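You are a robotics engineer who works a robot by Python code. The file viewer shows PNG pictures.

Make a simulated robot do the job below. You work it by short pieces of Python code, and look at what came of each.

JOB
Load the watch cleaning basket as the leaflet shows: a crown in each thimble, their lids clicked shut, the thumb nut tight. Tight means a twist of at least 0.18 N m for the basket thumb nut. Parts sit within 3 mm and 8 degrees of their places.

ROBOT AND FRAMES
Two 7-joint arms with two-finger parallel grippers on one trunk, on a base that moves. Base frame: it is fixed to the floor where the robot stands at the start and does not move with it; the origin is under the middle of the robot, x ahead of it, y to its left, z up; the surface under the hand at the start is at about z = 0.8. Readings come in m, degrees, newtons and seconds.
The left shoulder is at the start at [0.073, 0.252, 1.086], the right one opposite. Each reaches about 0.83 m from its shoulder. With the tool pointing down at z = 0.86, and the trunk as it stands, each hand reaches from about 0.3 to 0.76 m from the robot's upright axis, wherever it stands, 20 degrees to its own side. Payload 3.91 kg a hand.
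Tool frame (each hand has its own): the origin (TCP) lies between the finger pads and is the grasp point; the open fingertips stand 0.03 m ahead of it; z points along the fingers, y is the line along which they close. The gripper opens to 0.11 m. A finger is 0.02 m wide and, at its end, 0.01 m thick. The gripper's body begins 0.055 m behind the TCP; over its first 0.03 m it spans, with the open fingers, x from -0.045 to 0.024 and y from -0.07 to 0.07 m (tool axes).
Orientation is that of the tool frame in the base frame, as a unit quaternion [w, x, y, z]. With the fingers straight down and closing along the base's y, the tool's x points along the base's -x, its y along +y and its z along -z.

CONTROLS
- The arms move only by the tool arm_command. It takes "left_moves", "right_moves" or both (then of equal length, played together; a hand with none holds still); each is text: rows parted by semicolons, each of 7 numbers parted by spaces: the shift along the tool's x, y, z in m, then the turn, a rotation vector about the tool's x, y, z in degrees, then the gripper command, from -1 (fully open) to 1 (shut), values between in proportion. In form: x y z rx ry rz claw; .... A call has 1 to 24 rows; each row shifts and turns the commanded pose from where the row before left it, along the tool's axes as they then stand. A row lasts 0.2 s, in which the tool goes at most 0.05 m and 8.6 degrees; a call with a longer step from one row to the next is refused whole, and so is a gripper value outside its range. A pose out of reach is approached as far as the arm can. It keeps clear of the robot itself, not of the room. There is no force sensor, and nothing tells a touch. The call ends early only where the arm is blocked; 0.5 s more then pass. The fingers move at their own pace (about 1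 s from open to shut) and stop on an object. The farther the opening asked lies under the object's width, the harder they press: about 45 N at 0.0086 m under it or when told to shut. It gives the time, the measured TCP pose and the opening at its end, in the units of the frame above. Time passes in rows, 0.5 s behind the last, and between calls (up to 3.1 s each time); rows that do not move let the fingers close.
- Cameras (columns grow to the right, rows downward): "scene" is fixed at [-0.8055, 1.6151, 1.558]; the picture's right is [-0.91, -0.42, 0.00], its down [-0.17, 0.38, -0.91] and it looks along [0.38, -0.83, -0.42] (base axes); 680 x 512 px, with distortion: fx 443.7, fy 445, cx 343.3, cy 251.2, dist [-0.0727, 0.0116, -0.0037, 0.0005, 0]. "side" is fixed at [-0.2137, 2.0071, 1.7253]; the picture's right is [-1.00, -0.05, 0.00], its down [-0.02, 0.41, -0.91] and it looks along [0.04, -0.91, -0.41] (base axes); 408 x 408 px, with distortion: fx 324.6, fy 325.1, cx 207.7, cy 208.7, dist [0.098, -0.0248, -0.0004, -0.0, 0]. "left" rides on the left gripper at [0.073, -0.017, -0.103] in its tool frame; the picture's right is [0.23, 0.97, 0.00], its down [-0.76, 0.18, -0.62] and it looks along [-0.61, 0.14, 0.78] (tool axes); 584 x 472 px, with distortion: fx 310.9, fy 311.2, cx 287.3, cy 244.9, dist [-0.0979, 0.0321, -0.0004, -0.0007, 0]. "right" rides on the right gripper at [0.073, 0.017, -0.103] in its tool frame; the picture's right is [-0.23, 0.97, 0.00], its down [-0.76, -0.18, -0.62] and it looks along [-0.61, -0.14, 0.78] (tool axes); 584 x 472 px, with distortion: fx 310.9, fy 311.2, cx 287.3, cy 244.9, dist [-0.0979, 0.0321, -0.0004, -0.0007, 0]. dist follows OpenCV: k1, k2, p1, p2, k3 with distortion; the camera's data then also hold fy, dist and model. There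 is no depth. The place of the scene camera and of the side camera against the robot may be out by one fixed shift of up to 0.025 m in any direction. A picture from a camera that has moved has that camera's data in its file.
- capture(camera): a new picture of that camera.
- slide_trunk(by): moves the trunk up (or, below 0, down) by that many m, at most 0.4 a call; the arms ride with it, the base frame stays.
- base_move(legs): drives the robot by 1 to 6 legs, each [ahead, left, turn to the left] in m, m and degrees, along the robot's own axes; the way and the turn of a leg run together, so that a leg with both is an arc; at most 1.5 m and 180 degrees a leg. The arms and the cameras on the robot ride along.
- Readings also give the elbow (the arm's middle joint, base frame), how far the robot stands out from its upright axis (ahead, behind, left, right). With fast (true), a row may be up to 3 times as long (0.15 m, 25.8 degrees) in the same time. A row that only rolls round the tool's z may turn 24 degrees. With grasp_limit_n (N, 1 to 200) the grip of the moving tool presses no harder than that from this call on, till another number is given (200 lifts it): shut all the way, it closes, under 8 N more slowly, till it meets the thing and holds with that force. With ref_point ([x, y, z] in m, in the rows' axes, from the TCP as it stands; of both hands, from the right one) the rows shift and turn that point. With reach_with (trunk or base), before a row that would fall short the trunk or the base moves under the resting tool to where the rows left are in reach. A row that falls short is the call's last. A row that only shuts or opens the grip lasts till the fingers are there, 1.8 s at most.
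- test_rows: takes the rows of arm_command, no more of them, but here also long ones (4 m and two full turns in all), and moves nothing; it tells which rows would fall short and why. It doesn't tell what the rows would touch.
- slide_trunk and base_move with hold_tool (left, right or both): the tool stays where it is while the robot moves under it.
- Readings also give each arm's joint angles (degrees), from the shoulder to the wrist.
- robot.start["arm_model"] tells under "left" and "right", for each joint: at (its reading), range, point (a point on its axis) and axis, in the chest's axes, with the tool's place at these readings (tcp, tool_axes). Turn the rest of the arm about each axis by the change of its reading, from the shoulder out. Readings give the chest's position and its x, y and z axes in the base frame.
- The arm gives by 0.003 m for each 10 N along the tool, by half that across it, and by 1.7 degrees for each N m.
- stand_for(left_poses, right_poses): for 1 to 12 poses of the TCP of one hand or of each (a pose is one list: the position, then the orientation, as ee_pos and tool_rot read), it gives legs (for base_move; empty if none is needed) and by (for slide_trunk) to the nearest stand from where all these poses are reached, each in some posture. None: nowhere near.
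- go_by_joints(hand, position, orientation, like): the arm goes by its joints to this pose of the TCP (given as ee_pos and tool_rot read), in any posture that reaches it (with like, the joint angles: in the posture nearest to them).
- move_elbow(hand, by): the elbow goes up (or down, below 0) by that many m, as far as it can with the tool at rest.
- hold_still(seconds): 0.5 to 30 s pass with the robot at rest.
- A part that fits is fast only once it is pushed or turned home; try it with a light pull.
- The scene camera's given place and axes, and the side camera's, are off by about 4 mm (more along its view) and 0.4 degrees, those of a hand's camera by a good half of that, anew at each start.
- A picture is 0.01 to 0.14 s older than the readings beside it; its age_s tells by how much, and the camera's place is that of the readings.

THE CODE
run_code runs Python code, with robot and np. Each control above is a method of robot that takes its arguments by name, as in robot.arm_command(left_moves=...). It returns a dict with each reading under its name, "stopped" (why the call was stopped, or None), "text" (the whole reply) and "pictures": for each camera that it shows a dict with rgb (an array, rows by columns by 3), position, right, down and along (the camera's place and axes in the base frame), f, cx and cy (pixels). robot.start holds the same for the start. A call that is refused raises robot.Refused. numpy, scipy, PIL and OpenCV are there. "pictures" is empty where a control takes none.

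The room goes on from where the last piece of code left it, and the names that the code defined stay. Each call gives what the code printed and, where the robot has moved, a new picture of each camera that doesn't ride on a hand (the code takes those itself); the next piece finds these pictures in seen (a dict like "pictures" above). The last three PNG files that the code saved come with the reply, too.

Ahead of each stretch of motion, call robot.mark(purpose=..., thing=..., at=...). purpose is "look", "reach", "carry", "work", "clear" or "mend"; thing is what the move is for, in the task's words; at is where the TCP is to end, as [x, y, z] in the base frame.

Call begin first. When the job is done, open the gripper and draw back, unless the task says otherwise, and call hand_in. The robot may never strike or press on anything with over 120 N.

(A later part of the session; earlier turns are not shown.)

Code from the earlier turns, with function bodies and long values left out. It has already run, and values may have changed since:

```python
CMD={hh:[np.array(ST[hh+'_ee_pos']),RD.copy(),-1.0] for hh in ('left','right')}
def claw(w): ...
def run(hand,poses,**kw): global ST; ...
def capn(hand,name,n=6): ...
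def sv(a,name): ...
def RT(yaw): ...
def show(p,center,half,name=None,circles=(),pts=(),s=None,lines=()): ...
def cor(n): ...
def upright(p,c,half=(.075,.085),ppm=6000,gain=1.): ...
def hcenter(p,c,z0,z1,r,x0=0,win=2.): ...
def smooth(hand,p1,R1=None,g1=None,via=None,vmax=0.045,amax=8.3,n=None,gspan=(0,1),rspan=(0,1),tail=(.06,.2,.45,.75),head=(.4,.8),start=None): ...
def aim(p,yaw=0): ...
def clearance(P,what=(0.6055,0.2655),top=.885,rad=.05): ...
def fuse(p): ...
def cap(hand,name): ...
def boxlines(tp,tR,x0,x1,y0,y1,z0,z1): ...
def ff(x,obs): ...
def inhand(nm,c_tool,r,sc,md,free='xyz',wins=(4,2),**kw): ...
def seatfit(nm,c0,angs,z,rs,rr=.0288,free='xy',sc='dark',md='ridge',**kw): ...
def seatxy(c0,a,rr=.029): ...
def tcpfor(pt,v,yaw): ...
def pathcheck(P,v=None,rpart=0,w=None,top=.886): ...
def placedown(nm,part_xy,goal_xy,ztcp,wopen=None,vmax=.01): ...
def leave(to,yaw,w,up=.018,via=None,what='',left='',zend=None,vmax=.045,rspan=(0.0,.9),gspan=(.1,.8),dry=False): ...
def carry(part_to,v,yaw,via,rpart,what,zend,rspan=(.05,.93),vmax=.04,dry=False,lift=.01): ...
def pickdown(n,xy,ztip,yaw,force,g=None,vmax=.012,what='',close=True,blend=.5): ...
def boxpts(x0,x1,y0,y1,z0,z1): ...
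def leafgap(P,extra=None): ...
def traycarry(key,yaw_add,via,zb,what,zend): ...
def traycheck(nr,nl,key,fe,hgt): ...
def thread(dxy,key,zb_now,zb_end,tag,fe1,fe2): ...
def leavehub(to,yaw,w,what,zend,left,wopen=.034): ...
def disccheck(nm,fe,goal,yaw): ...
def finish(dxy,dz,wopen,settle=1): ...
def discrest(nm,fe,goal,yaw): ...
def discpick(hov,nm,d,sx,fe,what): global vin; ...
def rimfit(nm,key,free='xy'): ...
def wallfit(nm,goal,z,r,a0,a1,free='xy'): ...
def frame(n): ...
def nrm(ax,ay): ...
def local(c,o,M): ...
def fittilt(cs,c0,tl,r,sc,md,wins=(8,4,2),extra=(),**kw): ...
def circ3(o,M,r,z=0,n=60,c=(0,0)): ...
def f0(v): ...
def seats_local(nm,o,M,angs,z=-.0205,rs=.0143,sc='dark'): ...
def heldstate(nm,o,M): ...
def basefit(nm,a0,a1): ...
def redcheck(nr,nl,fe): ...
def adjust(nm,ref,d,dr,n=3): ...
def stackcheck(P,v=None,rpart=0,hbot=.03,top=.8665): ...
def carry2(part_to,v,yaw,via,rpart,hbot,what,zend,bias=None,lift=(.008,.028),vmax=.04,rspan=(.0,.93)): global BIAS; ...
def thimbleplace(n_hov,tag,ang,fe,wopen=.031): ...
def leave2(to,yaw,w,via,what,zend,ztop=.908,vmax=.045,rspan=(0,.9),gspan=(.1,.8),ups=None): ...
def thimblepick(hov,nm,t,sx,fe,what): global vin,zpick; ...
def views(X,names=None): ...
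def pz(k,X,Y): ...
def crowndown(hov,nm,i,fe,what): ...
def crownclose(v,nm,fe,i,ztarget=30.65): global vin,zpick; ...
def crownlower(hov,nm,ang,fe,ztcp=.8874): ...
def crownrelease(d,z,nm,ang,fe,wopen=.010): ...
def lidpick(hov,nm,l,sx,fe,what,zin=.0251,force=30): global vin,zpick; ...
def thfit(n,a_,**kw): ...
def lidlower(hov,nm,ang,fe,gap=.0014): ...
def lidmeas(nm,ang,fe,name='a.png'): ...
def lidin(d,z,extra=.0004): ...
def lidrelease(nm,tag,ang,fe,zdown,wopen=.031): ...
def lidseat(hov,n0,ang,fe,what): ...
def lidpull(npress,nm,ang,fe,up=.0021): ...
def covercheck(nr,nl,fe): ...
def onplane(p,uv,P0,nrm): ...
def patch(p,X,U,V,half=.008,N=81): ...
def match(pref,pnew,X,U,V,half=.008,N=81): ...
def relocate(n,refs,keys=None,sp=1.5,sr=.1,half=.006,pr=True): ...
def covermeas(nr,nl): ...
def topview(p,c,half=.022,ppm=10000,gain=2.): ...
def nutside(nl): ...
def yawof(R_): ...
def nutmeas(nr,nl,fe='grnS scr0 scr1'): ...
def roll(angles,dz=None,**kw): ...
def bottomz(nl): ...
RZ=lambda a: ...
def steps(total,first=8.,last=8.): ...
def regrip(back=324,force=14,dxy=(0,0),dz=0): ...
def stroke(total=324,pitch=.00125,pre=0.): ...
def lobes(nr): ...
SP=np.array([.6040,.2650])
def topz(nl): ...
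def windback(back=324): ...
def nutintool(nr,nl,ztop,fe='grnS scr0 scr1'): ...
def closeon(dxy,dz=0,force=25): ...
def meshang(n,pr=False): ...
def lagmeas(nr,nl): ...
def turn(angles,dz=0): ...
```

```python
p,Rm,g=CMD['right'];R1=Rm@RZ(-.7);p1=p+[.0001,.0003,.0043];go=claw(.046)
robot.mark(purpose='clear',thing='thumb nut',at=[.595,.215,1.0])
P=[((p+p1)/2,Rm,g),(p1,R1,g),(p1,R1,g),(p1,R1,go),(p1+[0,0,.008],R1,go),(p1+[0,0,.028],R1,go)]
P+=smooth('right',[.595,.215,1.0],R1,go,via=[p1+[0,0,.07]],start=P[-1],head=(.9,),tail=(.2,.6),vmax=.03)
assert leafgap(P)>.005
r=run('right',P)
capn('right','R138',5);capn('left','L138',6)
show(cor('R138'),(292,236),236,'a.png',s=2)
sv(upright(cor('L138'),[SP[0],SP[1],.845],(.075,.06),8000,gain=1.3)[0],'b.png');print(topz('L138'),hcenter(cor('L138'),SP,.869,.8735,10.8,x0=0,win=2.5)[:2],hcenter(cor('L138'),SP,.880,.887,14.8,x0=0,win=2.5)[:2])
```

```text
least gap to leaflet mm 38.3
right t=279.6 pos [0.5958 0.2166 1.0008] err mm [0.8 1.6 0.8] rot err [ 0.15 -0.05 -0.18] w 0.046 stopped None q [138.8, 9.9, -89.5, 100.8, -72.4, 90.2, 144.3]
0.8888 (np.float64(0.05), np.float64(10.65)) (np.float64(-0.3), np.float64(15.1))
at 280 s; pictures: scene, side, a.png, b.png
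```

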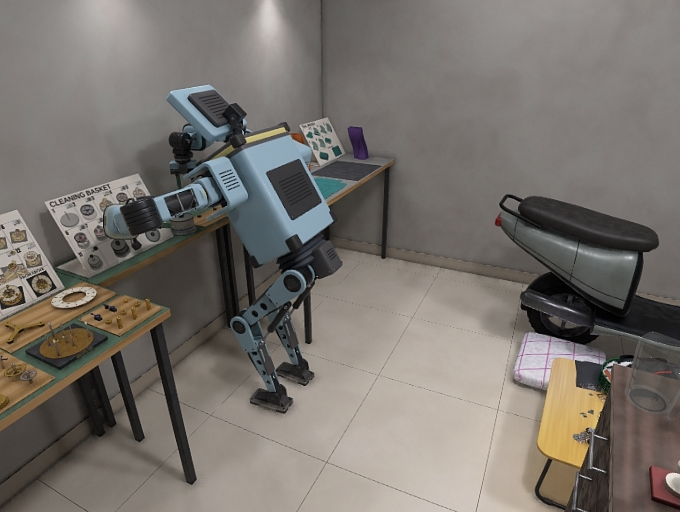

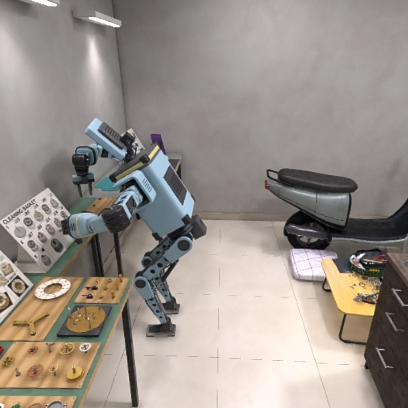

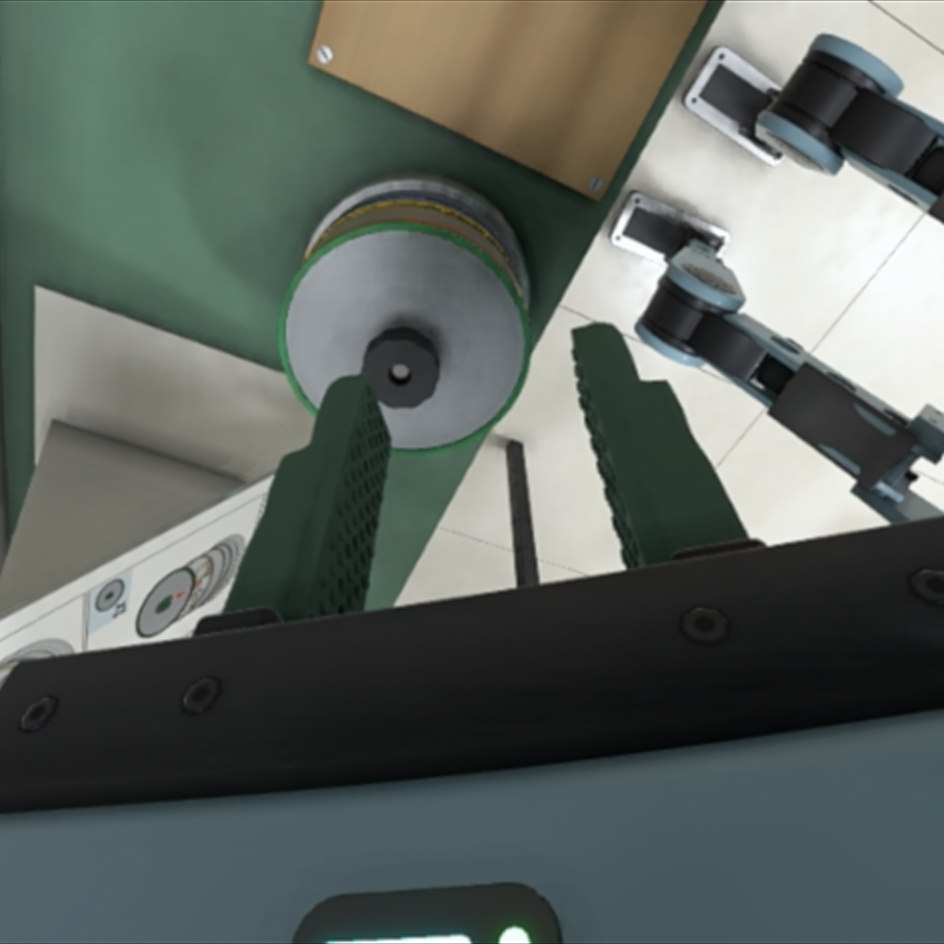

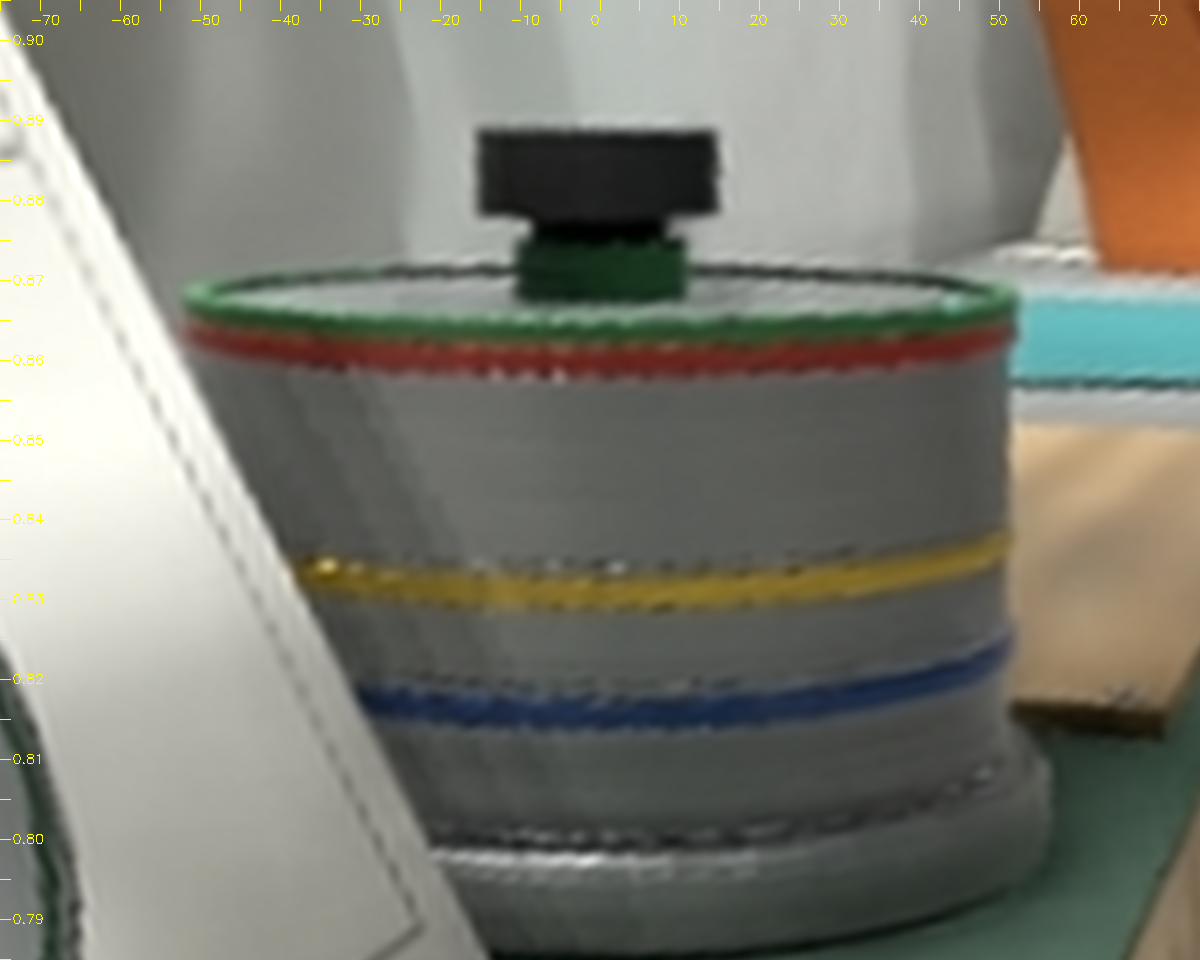

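Request:
hand_in()

```text
Handed in.
```

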